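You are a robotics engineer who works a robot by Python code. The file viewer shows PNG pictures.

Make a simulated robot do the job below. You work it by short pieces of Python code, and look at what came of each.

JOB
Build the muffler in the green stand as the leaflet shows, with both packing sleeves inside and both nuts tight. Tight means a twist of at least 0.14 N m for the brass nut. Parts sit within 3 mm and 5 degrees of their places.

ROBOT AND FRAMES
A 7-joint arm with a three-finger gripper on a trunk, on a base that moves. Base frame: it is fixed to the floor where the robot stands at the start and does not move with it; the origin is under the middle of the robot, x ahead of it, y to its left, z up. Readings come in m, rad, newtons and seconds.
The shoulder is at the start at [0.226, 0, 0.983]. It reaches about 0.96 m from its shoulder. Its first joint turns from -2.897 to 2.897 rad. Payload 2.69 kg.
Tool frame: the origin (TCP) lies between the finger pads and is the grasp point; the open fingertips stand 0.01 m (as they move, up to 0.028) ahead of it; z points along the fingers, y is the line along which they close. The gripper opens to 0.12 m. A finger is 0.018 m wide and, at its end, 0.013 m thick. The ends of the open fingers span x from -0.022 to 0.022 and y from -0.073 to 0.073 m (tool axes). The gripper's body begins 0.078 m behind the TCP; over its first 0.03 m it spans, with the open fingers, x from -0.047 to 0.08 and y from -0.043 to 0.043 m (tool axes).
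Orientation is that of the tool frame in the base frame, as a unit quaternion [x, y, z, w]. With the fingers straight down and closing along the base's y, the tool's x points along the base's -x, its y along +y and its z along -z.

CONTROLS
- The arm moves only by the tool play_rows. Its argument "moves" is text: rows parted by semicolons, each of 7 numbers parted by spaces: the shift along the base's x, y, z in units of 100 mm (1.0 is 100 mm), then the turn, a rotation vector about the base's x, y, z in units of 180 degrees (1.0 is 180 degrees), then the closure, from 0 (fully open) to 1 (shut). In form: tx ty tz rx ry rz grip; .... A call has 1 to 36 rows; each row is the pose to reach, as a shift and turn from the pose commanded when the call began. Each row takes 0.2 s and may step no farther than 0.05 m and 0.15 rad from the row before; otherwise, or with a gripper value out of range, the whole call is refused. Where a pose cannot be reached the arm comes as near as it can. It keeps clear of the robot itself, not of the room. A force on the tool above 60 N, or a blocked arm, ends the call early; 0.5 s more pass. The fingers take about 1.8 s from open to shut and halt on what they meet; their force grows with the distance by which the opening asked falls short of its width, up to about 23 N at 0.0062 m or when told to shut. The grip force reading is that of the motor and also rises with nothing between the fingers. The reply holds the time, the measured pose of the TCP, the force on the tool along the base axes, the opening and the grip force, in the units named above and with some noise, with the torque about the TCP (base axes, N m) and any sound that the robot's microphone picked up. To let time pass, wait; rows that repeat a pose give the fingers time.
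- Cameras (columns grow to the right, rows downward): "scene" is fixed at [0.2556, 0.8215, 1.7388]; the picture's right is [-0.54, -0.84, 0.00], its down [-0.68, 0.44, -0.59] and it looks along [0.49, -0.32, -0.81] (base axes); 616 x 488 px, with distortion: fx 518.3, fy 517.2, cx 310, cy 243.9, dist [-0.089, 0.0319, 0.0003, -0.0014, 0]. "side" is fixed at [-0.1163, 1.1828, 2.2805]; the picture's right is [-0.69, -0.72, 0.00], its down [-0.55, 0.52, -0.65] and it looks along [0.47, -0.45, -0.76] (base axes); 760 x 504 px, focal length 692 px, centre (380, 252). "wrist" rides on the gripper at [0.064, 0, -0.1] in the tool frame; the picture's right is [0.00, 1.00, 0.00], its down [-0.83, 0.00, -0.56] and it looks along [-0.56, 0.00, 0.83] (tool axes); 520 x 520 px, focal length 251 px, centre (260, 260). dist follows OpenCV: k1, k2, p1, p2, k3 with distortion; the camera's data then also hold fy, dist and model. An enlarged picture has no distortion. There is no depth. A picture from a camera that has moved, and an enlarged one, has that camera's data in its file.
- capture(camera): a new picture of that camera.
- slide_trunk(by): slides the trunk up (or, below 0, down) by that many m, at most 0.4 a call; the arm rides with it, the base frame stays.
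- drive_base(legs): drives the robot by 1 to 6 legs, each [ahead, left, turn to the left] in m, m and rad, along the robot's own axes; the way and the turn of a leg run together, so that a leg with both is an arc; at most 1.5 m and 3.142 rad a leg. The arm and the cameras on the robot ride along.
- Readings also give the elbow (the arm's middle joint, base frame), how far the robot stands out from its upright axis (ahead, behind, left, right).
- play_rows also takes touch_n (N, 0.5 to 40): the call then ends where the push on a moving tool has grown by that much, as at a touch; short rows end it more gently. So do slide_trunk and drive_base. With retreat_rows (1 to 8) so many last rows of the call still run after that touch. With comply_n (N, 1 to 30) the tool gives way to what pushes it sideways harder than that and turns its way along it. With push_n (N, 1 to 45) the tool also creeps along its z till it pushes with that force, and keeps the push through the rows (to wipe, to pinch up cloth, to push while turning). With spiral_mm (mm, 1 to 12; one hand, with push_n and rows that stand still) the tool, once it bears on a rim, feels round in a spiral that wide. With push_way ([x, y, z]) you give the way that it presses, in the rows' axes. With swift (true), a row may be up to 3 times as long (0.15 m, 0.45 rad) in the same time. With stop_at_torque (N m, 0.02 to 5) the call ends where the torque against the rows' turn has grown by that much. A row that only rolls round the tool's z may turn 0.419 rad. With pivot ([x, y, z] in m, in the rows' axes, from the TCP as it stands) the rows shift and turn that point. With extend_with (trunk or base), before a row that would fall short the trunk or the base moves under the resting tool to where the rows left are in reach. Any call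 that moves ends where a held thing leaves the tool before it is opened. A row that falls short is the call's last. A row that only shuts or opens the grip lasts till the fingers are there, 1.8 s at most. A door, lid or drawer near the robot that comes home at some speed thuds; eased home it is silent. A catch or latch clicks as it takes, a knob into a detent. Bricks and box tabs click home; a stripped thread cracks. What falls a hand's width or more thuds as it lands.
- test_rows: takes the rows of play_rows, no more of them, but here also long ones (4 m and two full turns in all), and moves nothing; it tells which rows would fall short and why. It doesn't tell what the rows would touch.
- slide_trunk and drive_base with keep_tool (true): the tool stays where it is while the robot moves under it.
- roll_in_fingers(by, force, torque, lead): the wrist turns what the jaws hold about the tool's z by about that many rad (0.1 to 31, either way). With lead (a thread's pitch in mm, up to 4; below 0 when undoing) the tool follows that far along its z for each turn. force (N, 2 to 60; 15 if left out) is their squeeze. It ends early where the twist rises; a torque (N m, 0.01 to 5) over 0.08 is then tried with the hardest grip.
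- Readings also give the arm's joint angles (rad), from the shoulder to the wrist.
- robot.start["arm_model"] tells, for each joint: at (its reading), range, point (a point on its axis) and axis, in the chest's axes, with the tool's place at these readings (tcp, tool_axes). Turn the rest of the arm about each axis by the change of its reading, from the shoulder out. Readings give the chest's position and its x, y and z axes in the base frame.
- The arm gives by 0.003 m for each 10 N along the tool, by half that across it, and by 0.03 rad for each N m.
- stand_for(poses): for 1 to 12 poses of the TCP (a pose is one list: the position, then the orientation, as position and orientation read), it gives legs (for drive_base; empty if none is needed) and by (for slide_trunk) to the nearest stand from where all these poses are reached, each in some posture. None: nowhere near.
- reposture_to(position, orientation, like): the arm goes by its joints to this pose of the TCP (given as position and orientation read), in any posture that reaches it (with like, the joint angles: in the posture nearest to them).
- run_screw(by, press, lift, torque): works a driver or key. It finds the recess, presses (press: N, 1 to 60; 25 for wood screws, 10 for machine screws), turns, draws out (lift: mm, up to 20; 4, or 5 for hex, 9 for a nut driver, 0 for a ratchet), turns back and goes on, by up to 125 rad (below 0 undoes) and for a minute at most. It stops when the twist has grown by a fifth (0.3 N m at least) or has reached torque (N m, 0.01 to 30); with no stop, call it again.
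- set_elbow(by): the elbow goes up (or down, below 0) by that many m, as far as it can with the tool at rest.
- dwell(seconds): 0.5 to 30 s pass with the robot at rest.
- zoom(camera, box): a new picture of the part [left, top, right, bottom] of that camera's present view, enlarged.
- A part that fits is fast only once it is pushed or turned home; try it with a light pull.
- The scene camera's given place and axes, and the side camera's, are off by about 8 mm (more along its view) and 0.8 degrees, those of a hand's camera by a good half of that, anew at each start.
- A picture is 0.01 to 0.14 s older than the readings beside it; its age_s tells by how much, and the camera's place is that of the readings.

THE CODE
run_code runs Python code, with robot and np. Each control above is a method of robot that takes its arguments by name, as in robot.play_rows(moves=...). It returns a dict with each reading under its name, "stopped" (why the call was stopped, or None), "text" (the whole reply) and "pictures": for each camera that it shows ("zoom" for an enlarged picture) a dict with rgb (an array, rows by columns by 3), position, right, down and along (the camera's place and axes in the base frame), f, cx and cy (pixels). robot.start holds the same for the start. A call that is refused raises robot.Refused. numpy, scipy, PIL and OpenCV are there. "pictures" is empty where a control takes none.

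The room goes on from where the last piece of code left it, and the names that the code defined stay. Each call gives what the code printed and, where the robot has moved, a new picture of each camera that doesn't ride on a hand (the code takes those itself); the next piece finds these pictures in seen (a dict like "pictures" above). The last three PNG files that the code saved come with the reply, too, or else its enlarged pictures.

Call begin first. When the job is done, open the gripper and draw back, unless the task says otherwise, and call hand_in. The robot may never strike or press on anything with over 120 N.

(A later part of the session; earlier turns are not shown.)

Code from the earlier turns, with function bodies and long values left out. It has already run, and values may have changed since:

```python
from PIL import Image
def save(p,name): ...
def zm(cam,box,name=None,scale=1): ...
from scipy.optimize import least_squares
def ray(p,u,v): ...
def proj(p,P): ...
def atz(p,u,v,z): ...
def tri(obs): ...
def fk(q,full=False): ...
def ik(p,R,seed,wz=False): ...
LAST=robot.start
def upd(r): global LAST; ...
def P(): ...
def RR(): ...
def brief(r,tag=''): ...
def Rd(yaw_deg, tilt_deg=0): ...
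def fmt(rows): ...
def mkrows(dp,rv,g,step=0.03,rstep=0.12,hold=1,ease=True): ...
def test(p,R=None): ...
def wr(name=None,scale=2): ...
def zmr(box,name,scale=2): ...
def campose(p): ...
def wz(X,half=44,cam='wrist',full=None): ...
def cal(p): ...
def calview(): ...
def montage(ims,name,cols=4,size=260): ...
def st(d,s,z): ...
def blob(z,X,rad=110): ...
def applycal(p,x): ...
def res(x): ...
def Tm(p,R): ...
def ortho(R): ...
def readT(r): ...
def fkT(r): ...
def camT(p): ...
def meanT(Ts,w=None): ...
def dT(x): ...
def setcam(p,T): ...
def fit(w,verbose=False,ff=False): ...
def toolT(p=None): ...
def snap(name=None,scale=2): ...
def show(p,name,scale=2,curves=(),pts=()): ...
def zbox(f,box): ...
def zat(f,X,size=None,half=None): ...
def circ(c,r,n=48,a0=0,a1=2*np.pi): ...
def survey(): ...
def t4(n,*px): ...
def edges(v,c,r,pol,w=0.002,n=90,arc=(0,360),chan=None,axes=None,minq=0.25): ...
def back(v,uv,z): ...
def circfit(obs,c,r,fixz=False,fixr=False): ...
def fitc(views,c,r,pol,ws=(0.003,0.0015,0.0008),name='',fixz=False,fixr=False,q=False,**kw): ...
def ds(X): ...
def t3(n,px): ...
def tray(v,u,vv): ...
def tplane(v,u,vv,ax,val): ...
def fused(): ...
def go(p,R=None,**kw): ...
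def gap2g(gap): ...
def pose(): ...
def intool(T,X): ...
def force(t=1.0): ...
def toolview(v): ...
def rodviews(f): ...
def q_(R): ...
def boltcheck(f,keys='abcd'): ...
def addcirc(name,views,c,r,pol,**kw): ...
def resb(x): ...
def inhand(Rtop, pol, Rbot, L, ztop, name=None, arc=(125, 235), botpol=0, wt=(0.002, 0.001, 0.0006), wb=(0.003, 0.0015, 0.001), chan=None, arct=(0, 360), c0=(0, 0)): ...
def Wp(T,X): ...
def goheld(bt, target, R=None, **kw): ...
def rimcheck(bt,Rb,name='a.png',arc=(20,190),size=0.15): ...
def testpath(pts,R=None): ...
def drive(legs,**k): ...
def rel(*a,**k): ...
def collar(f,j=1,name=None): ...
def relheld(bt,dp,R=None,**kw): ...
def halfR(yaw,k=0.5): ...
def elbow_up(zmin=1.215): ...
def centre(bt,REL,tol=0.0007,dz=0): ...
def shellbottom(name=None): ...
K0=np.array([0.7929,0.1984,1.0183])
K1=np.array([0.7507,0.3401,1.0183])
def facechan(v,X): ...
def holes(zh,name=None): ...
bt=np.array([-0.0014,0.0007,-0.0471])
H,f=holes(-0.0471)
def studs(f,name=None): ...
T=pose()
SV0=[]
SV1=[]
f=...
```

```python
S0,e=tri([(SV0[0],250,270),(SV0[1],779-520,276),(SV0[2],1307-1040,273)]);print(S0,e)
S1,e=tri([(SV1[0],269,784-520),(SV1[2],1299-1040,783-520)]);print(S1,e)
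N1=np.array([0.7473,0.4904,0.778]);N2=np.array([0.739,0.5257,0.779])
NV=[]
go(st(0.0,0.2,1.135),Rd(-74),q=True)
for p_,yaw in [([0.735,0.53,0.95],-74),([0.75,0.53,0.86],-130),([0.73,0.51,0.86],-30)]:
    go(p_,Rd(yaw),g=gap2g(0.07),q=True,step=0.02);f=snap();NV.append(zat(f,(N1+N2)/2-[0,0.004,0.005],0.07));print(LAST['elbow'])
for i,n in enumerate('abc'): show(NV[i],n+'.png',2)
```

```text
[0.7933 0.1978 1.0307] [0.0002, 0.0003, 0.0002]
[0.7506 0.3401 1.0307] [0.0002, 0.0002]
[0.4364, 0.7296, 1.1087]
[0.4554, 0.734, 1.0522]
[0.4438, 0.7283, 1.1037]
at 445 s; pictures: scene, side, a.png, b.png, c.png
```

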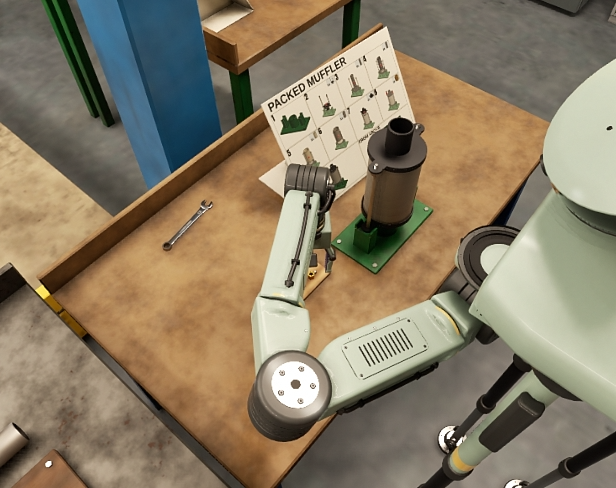

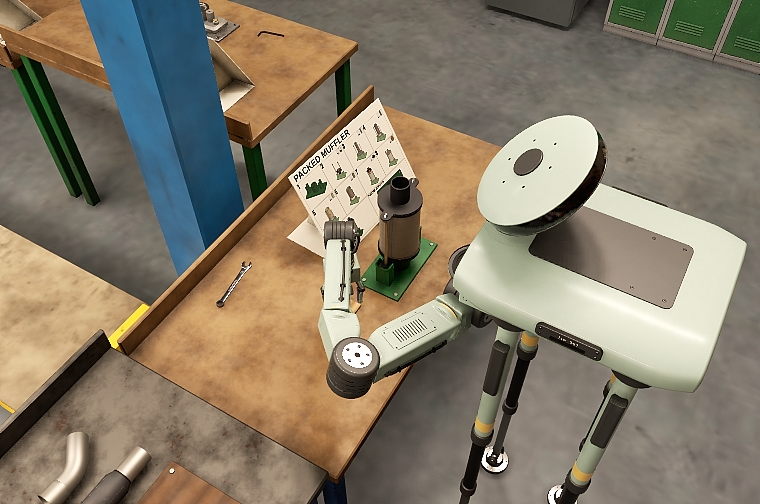

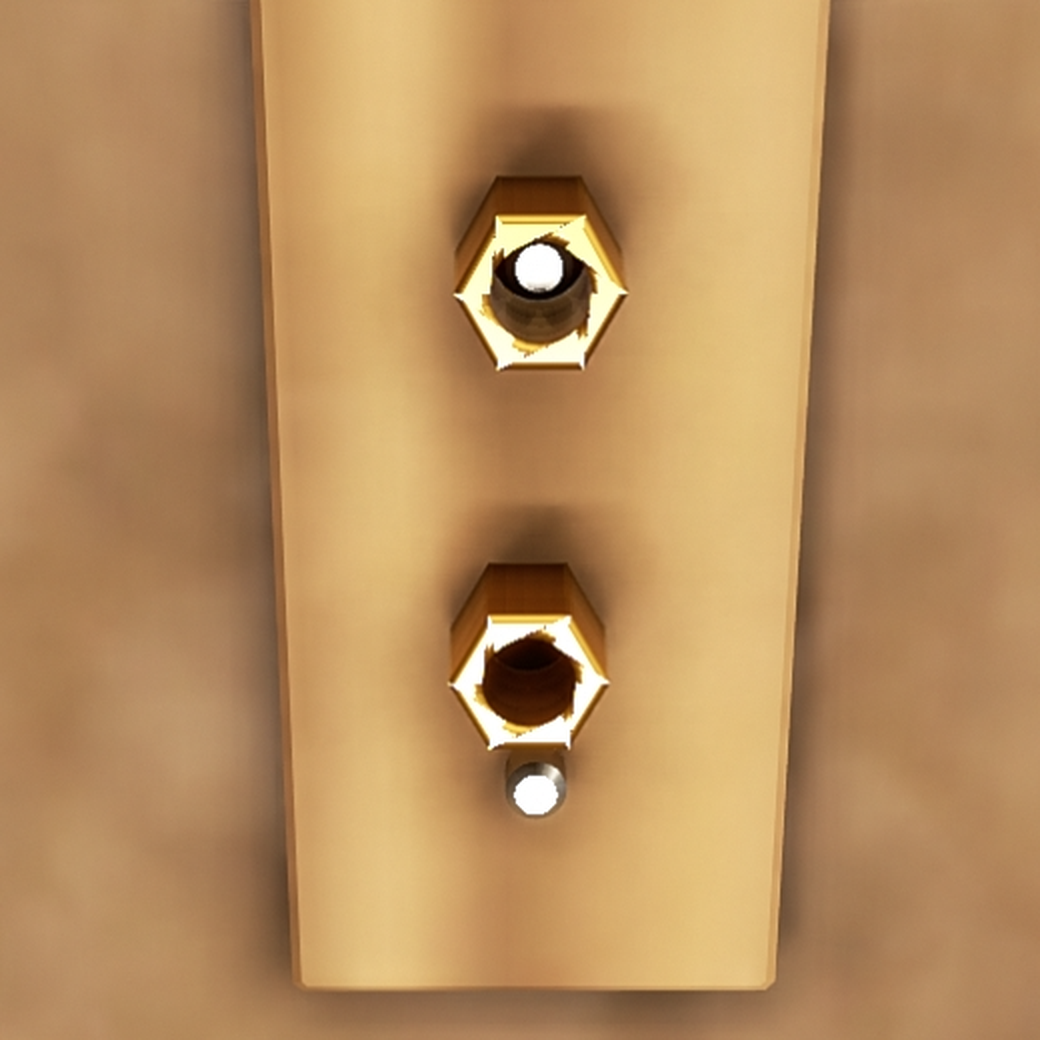

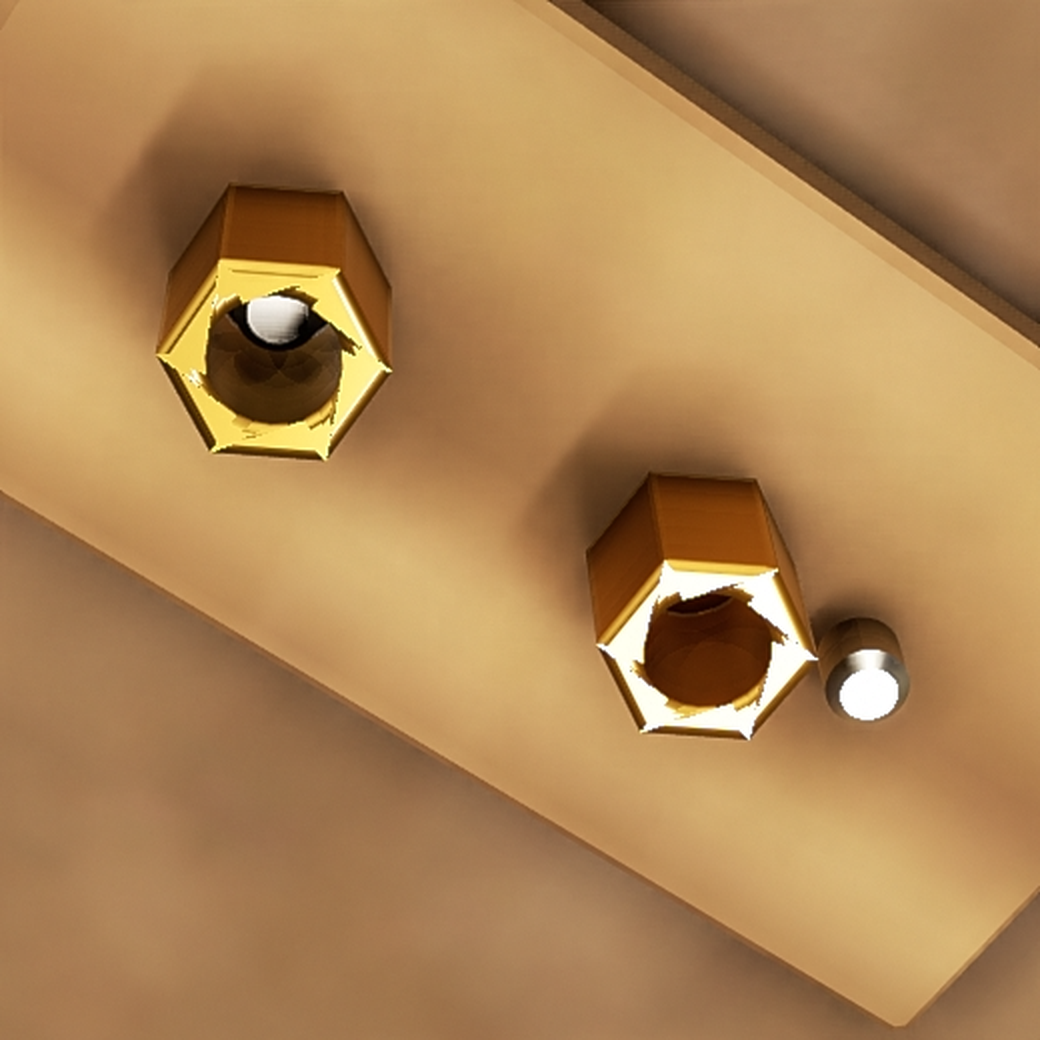

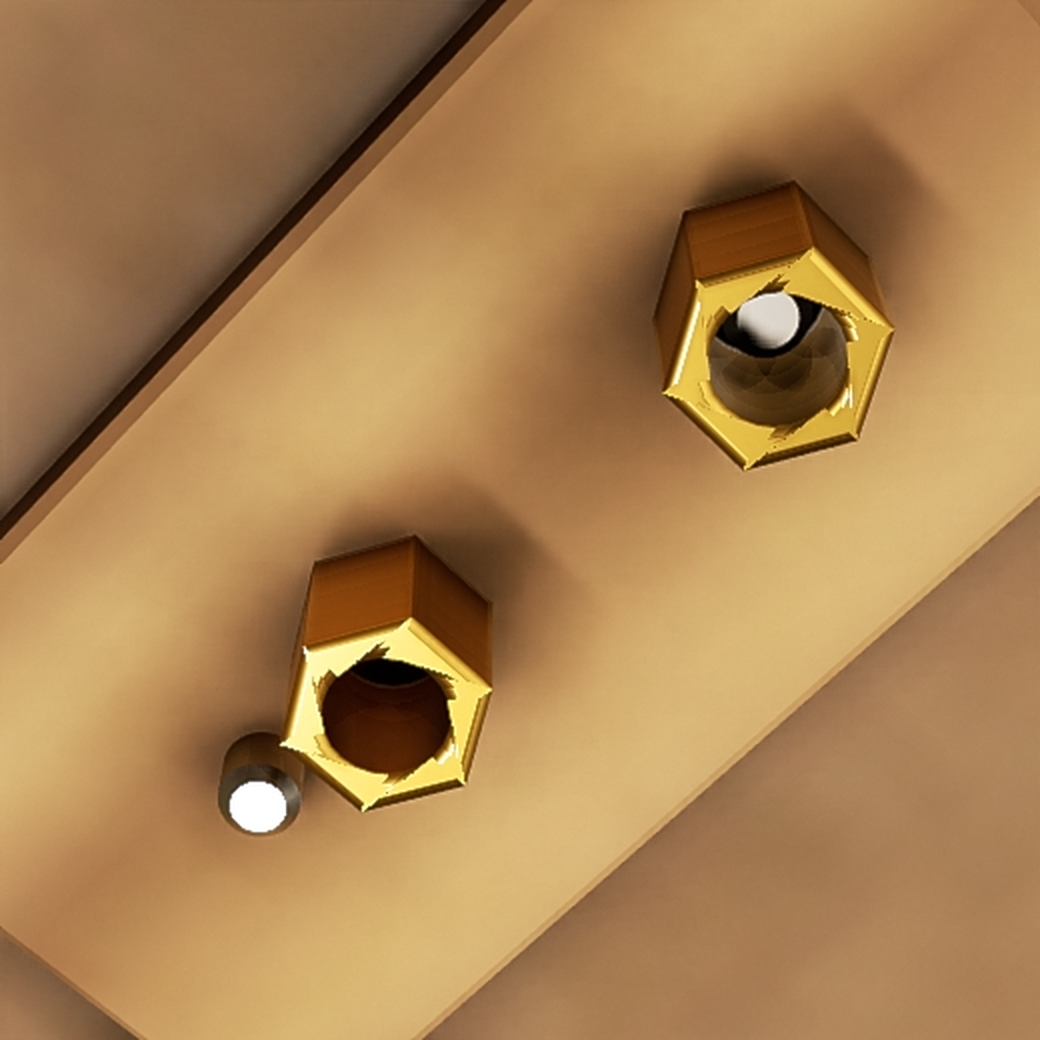

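```python
def hexfit(obs,c0,name='',fixz=False,fixR=None):
    # obs: list of (view, top corner pixels, bottom corner pixels) in 2x pixels
    def hexv(c,R,a,z): 
        t=a+np.arange(6)*np.pi/3;return np.stack([c[0]+R*np.cos(t),c[1]+R*np.sin(t),np.full(6,z)],1)
    def res(x):
        out=[];R=fixR or x[3];z=c0[2] if fixz else x[2]
        for v,tp,bp in obs:
            for pts,zz in ((tp,z),(bp,z-x[5])):
                pr=proj(v,hexv(x[:2],R,x[4],zz))*2
                for p in pts:
                    d=pr-p;out+=list(d[np.argmin((d**2).sum(1))])
        return np.r_[out,1e-2*(x[5]-0.015),1e-2*(x[3]-0.0075),1e-2*(x[2]-c0[2])]
    best=min((least_squares(res,np.r_[c0,0.0075,a,0.015],x_scale=[.001,.001,.001,.001,.1,.001]) for a in (0,0.35,0.7)),key=lambda s:s.cost)
    x=best.x;print(name,'c',x[:3],'AF %.2f'%(x[3]*1732),'corner dir %.1f'%(np.degrees(x[4])%60),'h %.1f'%(x[5]*1000),'rms px %.1f'%np.sqrt((best.fun**2).mean()))
    return x
o2=[(NV[0],[(498,217),(585,217),(626,293),(584,368),(498,368),(455,295)],[(497,177),(581,177)]),
    (NV[1],[(218,262),(339,269),(391,370),(326,460),(212,452),(157,356)],[(230,184),(343,191)]),
    (NV[2],[(696,281),(812,249),(893,328),(857,438),(746,469),(664,393)],[(684,212),(795,181)])]
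o1=[(NV[0],[(489,617),(571,617),(608,683),(570,748),(490,748),(450,684)],[(488,563),(567,563)]),
    (NV[1],[(664,561),(777,569),(817,658),(751,739),(642,732),(597,646)],[(650,473),(756,479)]),
    (NV[2],[(304,649),(411,618),(491,689),(464,783),(364,809),(281,744)],[(314,562),(415,535)])]
x2=hexfit(o2,N2,'nut2');x1=hexfit(o1,N1,'nut1')
for o in o2: hexfit([o],x2[:3],fixz=True)
for o in o1: hexfit([o],x1[:3],fixz=True)
print('pin',tri([(NV[0],268,397.5),(NV[1],434,347),(NV[2],129,403)]))
print('pin in nut2',tri([(NV[0],269.5,133.5),(NV[1],138,159),(NV[2],384,159.5)]))
```

```text
nut2 c [0.7395 0.525  0.7798] AF 12.81 corner dir 16.8 h 14.0 rms px 2.8
nut1 c [0.7486 0.4908 0.7797] AF 12.84 corner dir 16.9 h 14.0 rms px 2.7
 c [0.7392 0.5253 0.7798] AF 12.77 corner dir 16.4 h 13.9 rms px 0.4
 c [0.7396 0.525  0.7798] AF 12.84 corner dir 16.8 h 14.0 rms px 0.5
 c [0.7397 0.5248 0.7798] AF 12.80 corner dir 16.7 h 14.0 rms px 0.6
 c [0.7482 0.4911 0.7797] AF 12.79 corner dir 16.4 h 14.1 rms px 0.6
 c [0.7487 0.4909 0.7797] AF 12.89 corner dir 16.9 h 13.8 rms px 0.5
 c [0.7488 0.4906 0.7797] AF 12.78 corner dir 16.6 h 14.1 rms px 0.8
pin (array([0.7533, 0.477 , 0.7718]), [0.0004, 0.0001, 0.0004])
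pin in nut2 (array([0.7393, 0.5251, 0.7721]), [0.0005, 0.0001, 0.0004])
at 445 s; pictures: none, as the robot has not moved
```

```python
N2=np.array([0.7395,0.5250,0.7798]);N1=np.array([0.7486,0.4908,0.7797])
S0=np.array([0.7932,0.1980,1.0307]);S1=np.array([0.7507,0.3401,1.0307])
def hexv(c,a,R=0.00742):
    t=np.radians(a)+np.arange(6)*np.pi/3;return np.stack([c[0]+R*np.cos(t),c[1]+R*np.sin(t),np.full(6,c[2])],1)
go(N2+[0,0,0.05],Rd(-43.3),g=gap2g(0.028),step=0.01,q=True)
go(N2+[0,0,0.034],halfR(-43.3),step=0.005,q=True);pose()
f=snap();z=zat(f,N2,0.04);show(z,'a.png',2,[hexv(N2,16.7),hexv(N2-[0,0,0.014],16.7)]);print(intool(f['T'],N2))
```

```text
fused [0.7393 0.5248 0.8132] yaw -43.16 z [ 0.003  -0.0038 -1.    ] elbow [0.4436, 0.7341, 1.0691]
[ 0.1566  0.3457 33.4221]
at 448 s; pictures: scene, side, a.png
```

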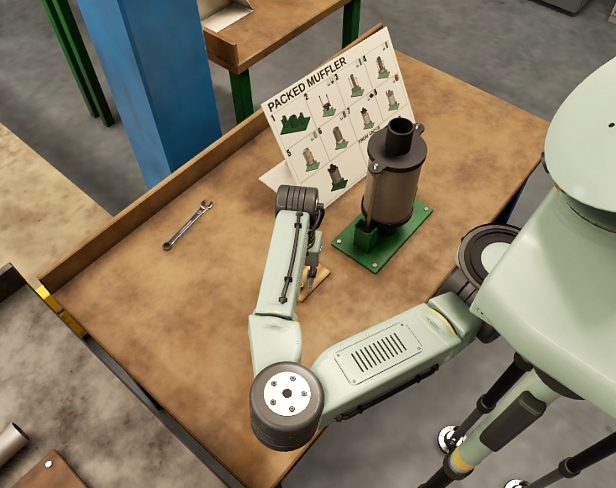

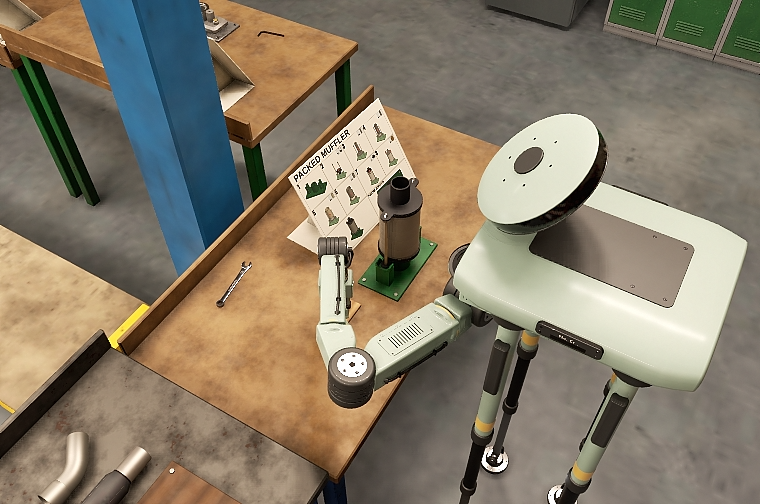

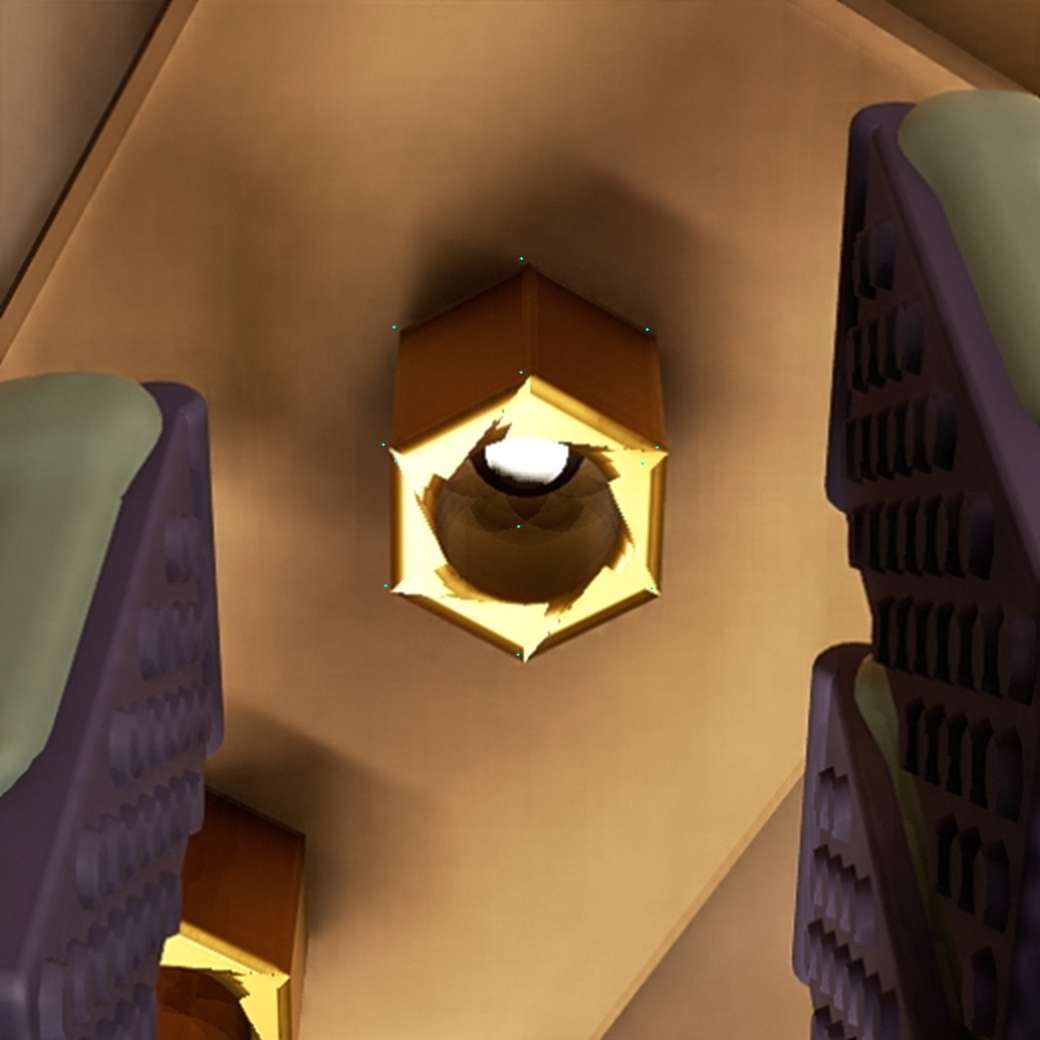

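```python
r=rel((0,0,-0.0145),step=0.002,touch_n=3,ease=False);pose()
f=snap();z=zat(f,N2,0.04);I0=show(z,None,1.5,[hexv(N2,16.7)]);print(intool(f['T'],N2))
rel(g=gap2g(0.017),q=True)
r=rel(g=1.0,hold=3);force(0.5);ZG=fused()[2,3];print(ZG)
r=rel((0,0,0.02),step=0.003);force(0.5)
f=snap();NH=toolview(zat(f,Wp(f['T'],[0,0,-0.021]),0.04))
show(NH,'a.png',2,[hexv([0,0,0.7798-ZG],0),hexv([0,0,0.7658-ZG],0)])
Image.fromarray(I0).save('b.png')
```

```text
t 450.0 p [0.7378, 0.5247, 0.8005] yaw -43.2 z [ 0.002 -0.005 -1.   ] F [0.5, 0.1, -0.7] M [-0.01, -0.02, 0.0] gap 0.0277 gf 0.1 stop: None
fused [0.738  0.5249 0.7999] yaw -43.18 z [ 0.0019 -0.0044 -1.    ] elbow [0.4442, 0.7315, 1.0644]
[-0.9227  1.1767 20.0854]
  !! ['mean force: [0.0, 0.29, 0.28]']
 t 452.2 p [0.7378, 0.5246, 0.8005] yaw -43.4 z [ 0.002 -0.005 -1.   ] F [0.0, 0.2, 0.6] M [0.0, -0.02, 0.02] gap 0.0118 gf 22.6 stop: None
  !! ['mean force: [0.08, -0.07, 0.07]']
mean F [0.3, 0.2, 0.3] M [0.02, 0.01, -0.02] gap 0.0118 gf 22.8
0.7997351398041571
 t 454.9 p [0.737, 0.5241, 0.8201] yaw -43.4 z [ 0.002 -0.005 -1.   ] F [-0.7, 0.4, 1.2] M [0.04, -0.01, 0.0] gap 0.0118 gf 22.7 stop: None
mean F [0.2, 0.1, -0.4] M [-0.01, -0.03, 0.05] gap 0.0118 gf 23.0
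at 455 s; pictures: scene, side, a.png, b.png
```

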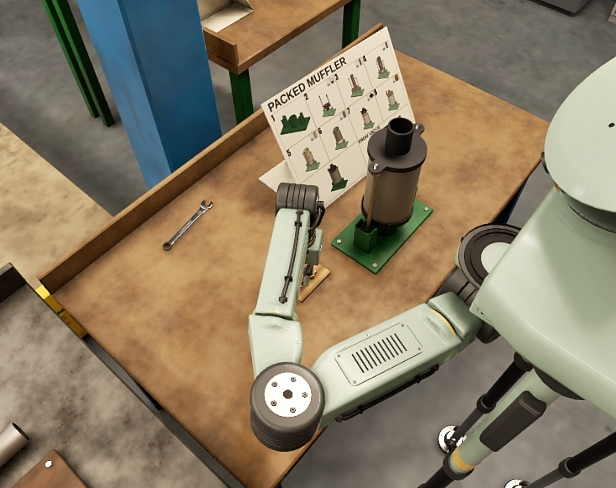

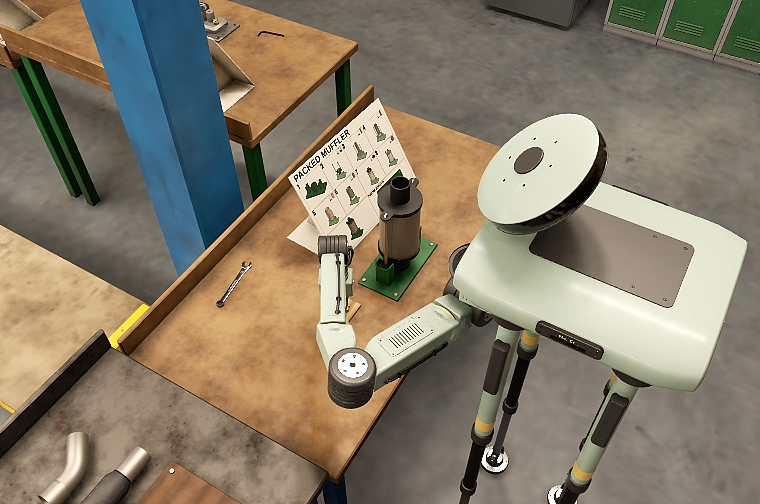

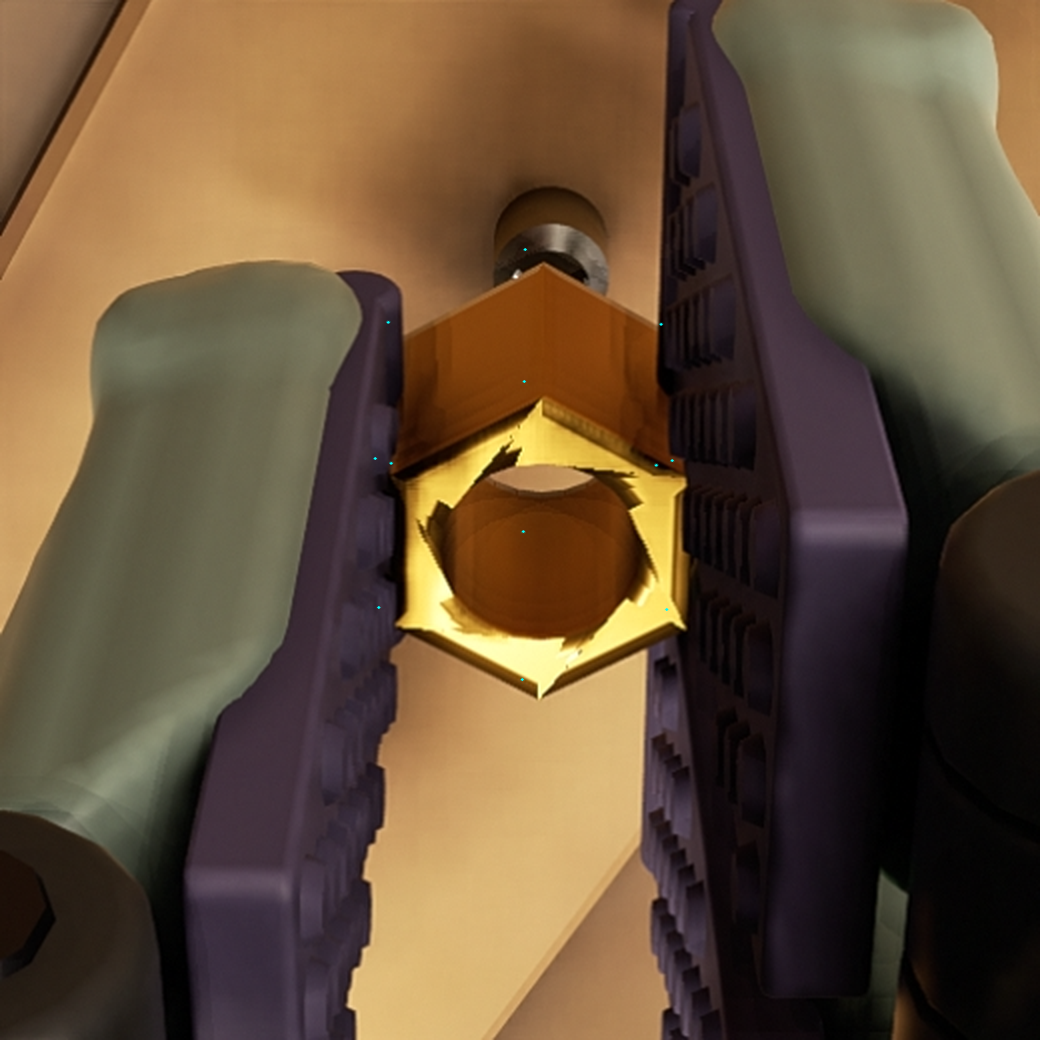

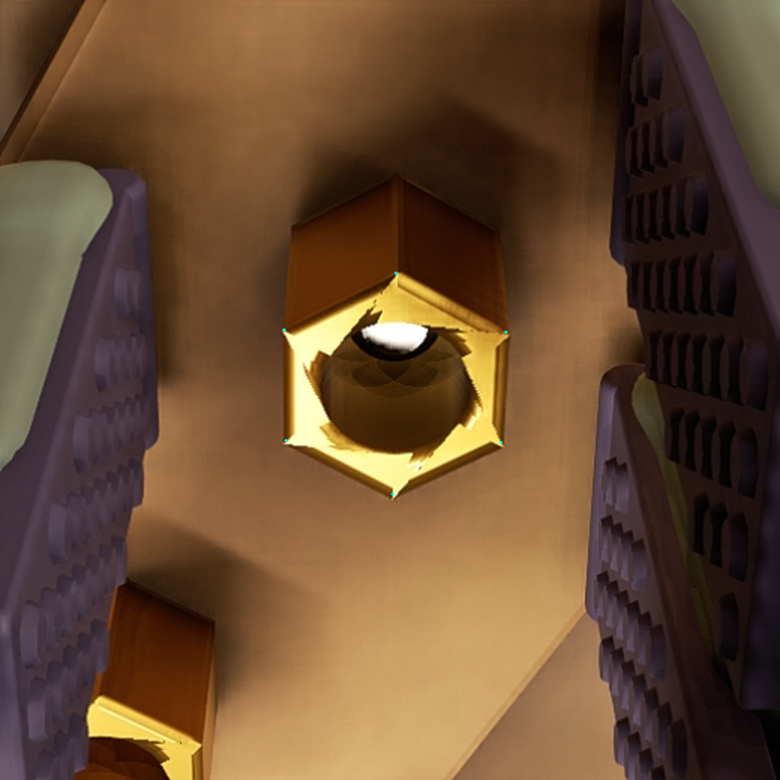

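```python
xh=hexfit([(NH,[(542,398),(686,628),(540,698),(396,626),(392,477)],[(544,263)])],np.array([0,0,-0.02]),'in hand',fixR=0.00742)
bt=np.array([xh[0],xh[1],0.7658-ZG]);print(bt)
go([0.735,0.525,1.135],None,step=0.025,q=True)
go(st(-0.05,0.0,1.135),Rd(20),step=0.025,q=True)
goheld(bt,S0+[0,0,0.07],Rd(60),step=0.02,q=True)
goheld(bt,S0+[0,0,0.018],halfR(60),step=0.008,touch_n=3);T=pose();print(Wp(T,bt),LAST['joint angles'])
f=snap();z=zat(f,S0+[0,0,0.01],0.04)
show(z,'a.png',2,[circ(S0,0.003,16),circ(S0-[0,0,0.0075],0.014)])
```

```text
in hand c [ 0.0001  0.0008 -0.0184] AF 12.99 corner dir 0.1 h 14.1 rms px 0.6
[ 0.0001  0.0008 -0.0339]
 t 466.7 p [0.7946, 0.1972, 1.0817] yaw 60.2 z [ 0.002  0.004 -1.   ] F [0.7, 0.2, -0.1] M [-0.01, 0.02, -0.03] gap 0.0118 gf 22.9 stop: None
fused [0.7942 0.1977 1.0825] yaw 60.23 z [ 0.0021  0.0055 -1.    ] elbow [0.7008, 0.528, 1.2094]
[0.7936 0.1983 1.0486] [-0.34, 2.044, 1.14, 1.819, -2.15, -1.827, -2.435]
at 467 s; pictures: scene, side, a.png
```

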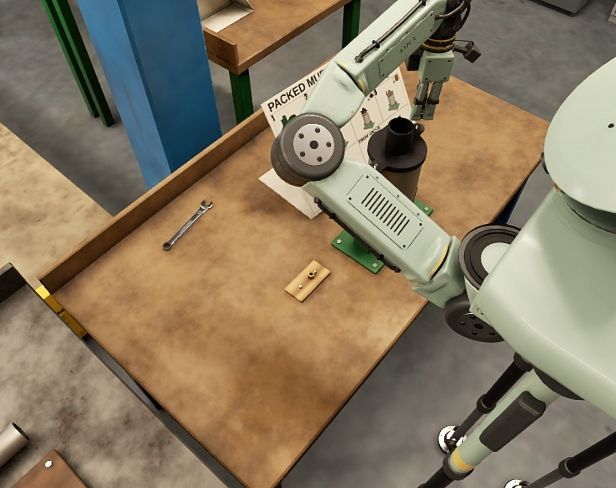

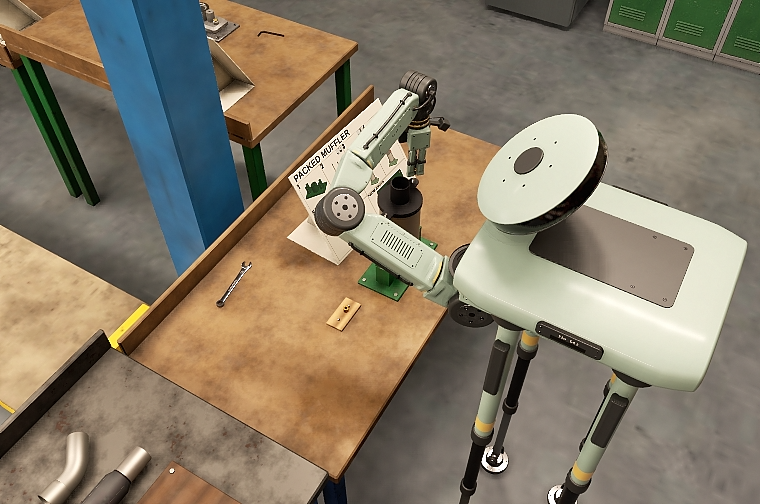

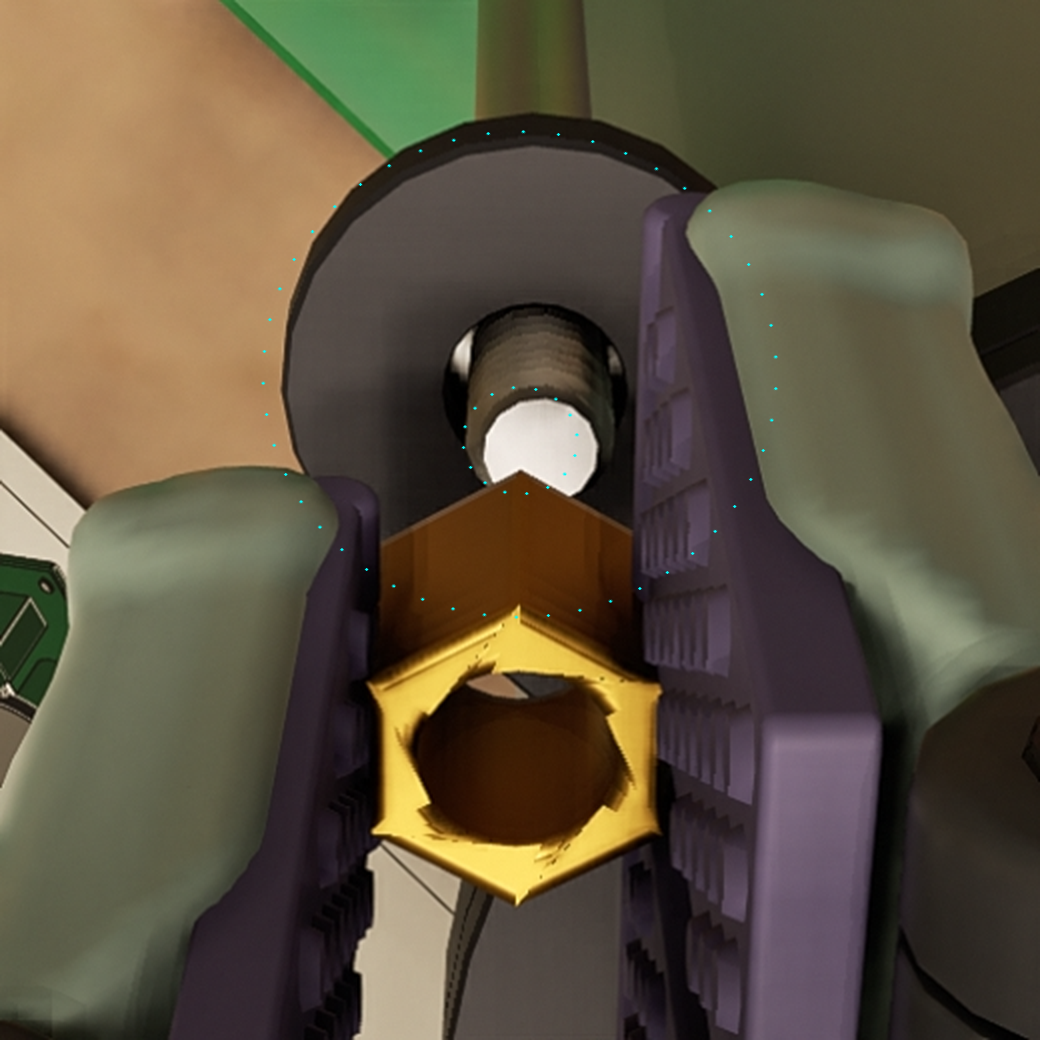

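```python
bt=np.array([0.0006,0.0008,-0.0336])
def camarc(f,half):
    a=np.degrees(np.arctan2(f['T'][1,0],f['T'][0,0]));return (a-half,a+half)
def studtip(f,S,show_=None):
    z=zat(f,S+[0,0,0.003],0.04)
    c,r=fitc([z],S,0.0031,-1,q=True,ws=(0.0018,0.0008,0.0004),arc=camarc(f,120),chan=lambda im:im.min(2))
    if show_: show(z,show_,1.5,[circ(c,r,16)])
    print('tip',c,'D %.2f'%(2000*r));return c
def earc(f,S,show_=None):
    X=S-[0,0,0.0075];z=zat(f,S,0.045);a0,a1=camarc(f,0)
    c,r=fitc([z],X,0.0137,-1,q=True,ws=(0.0018,0.0008,0.0004),arc=(a0-25,a0+25),fixr=True)
    if show_: show(z,show_,1.5,[circ(c,r,36)])
    return c
f=snap();c=studtip(f,S0+[-0.0005,0.0011,0],'a.png');e=Wp(f['T'],bt)-c;print('nut - stud',e*1000)
rel((-e[0],-e[1],0),q=True)
f=snap();c=studtip(f,c,'b.png');e=Wp(f['T'],bt)-c;print('nut - stud',e*1000);pose()
```

```text
tip [0.7926 0.1991 1.0307] D 5.96
nut - stud [ 1.3148 -0.2968 18.2019]
tip [0.7927 0.1998 1.0307] D 6.00
nut - stud [-0.1485  0.3548 17.8834]
fused [0.7929 0.1991 1.0822] yaw 60.20 z [ 0.0026  0.0042 -1.    ] elbow [0.7009, 0.5283, 1.2109]
at 467 s; pictures: scene, side, a.png, b.png
```

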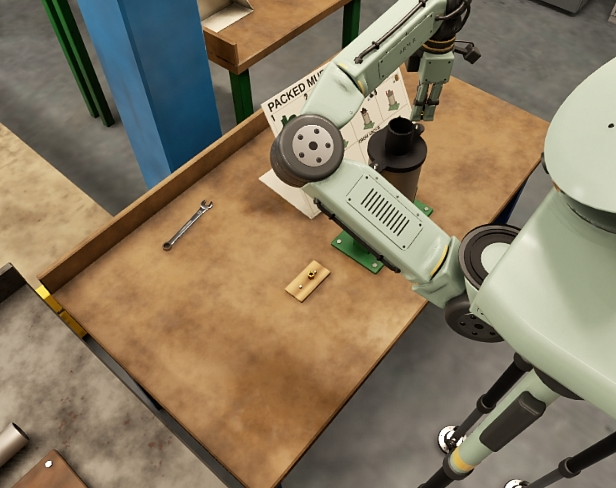

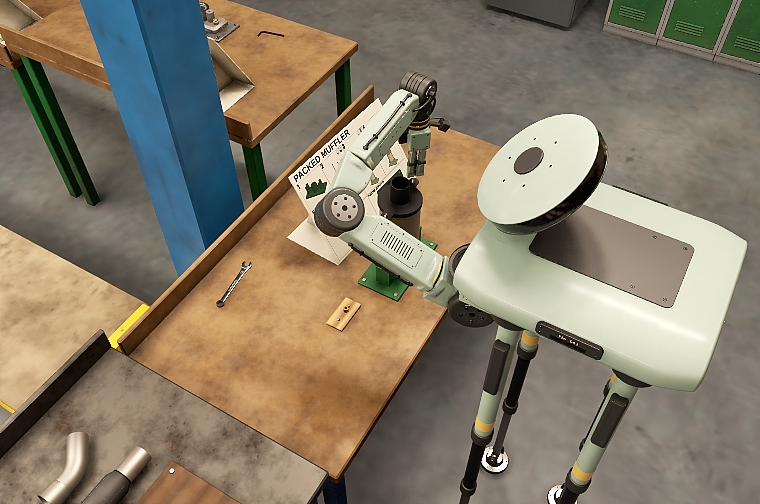

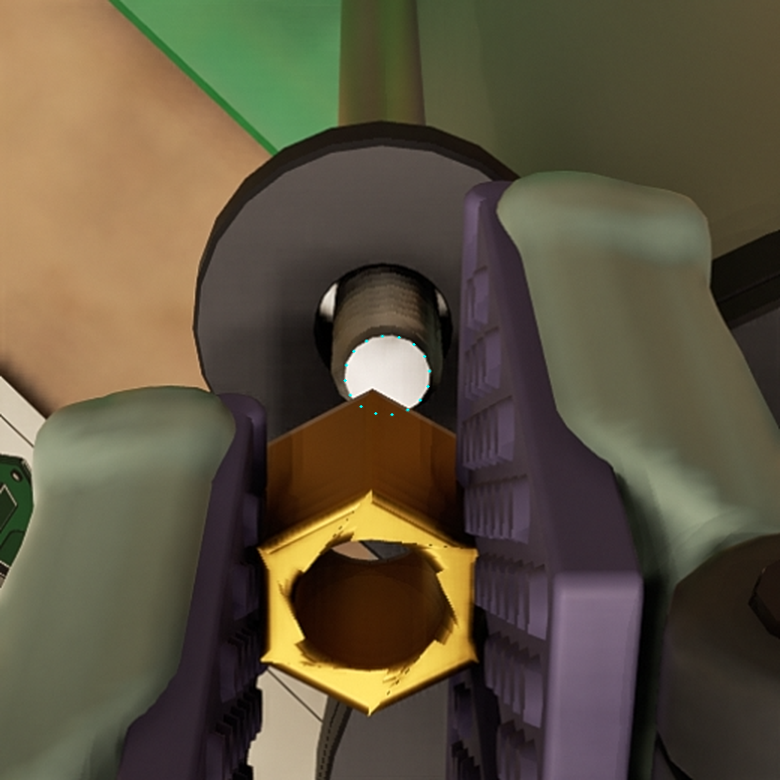

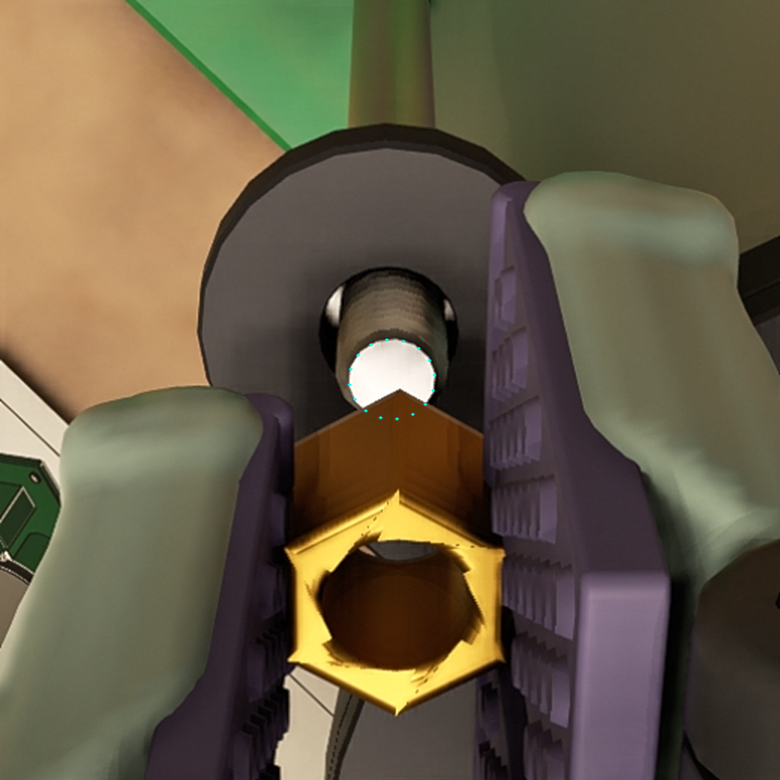

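```python
def earc(f,S,show_=None):
    X=S-[0,0,0.0075];z=zat(f,S,0.045);a0,a1=camarc(f,0)
    c,r=fitc([z],X,0.0137,-1,q=True,ws=(0.0015,0.0008,0.0004),arc=(a0-35,a0+35),fixr=True)
    if show_: show(z,show_,1.5,[circ(c,r,36)])
    return c
ce=earc(f,c,'a.png');ER=c-ce;print(ER)
r=rel((0,0,-0.014),step=0.002,touch_n=2,ease=False,q=True)
for i in range(3):
    f=snap();ce=earc(f,c);e=Wp(f['T'],bt)-(ce+ER);print('nut - stud',e*1000)
    if np.linalg.norm(e[:2])<0.0005 or i==2: break
    rel((-e[0],-e[1],0),q=True)
ce=earc(f,c,'b.png')
```

```text
[-0.0001  0.0003  0.0075]
nut - stud [0.2652 0.1759 3.4311]
at 469 s; pictures: scene, side, a.png, b.png
```

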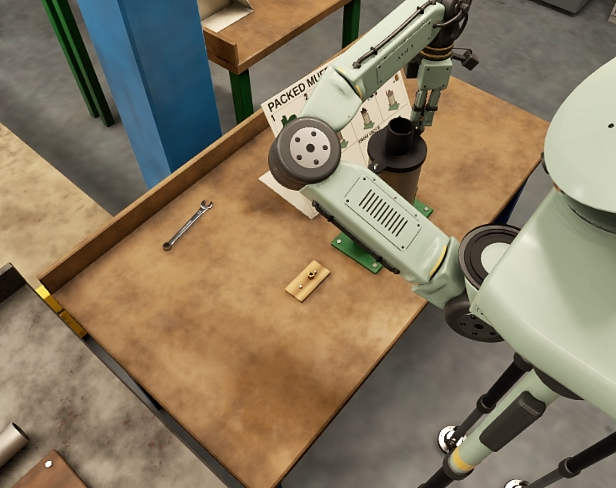

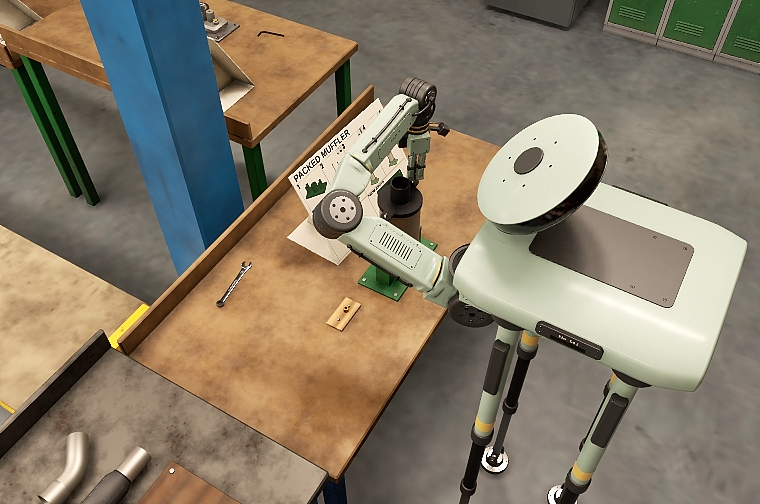

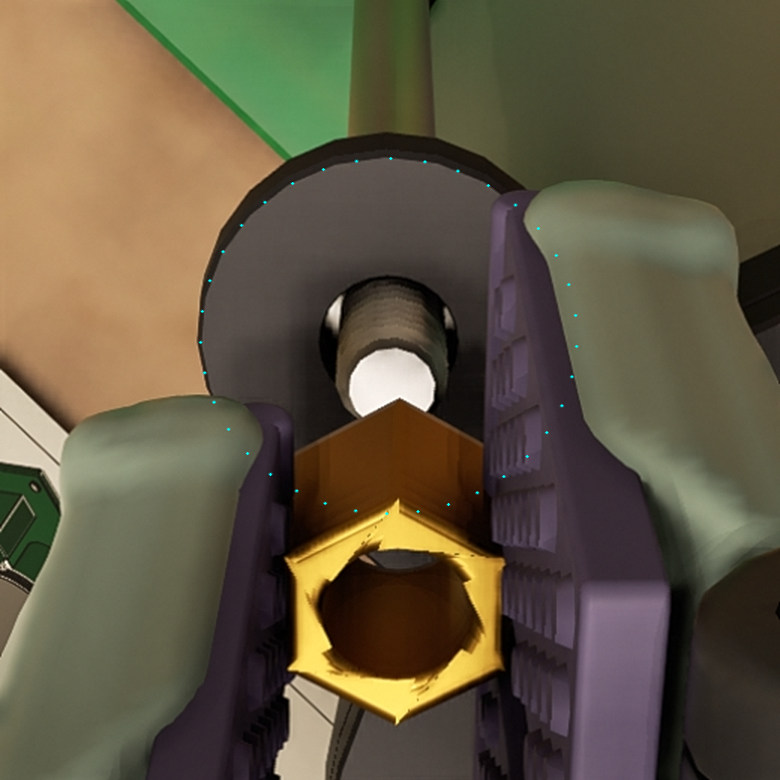

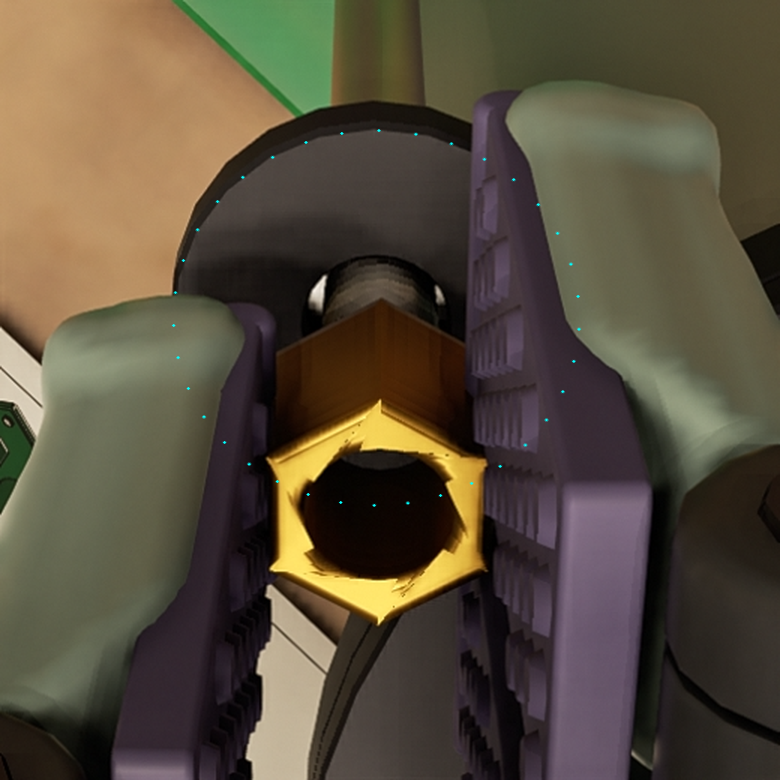

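```python
r=rel((0,0,-0.008),step=0.0005,touch_n=2.5,ease=False);T=pose();print(Wp(T,bt));force(0.6)
f=snap();ce=earc(f,c,'b.png');e=Wp(f['T'],bt)-(ce+ER);print('nut - stud',e*1000)
zm('side',[395,140,445,200],'a.png',1.3)
```

```text
t 472.0 p [0.7927, 0.1977, 1.061] yaw 60.2 z [ 0.002  0.004 -1.   ] F [0.6, 0.2, -0.7] M [-0.02, 0.01, 0.02] gap 0.0118 gf 23.3 stop: stopped in row 12: the force on the tool changed by as much as was asked; the commanded pose now lies on the row's line, as far along as the tool got
fused [0.7926 0.198  1.0617] yaw 60.18 z [ 0.0013  0.0048 -1.    ] elbow [0.7028, 0.5301, 1.2006]
[0.7923 0.1991 1.0281]
mean F [-0.2, -0.2, -0.2] M [-0.02, -0.04, 0.0] gap 0.0118 gf 22.8
nut - stud [ 0.0773  0.1104 -2.6121]
at 473 s; pictures: scene, side, b.png, a.png
```

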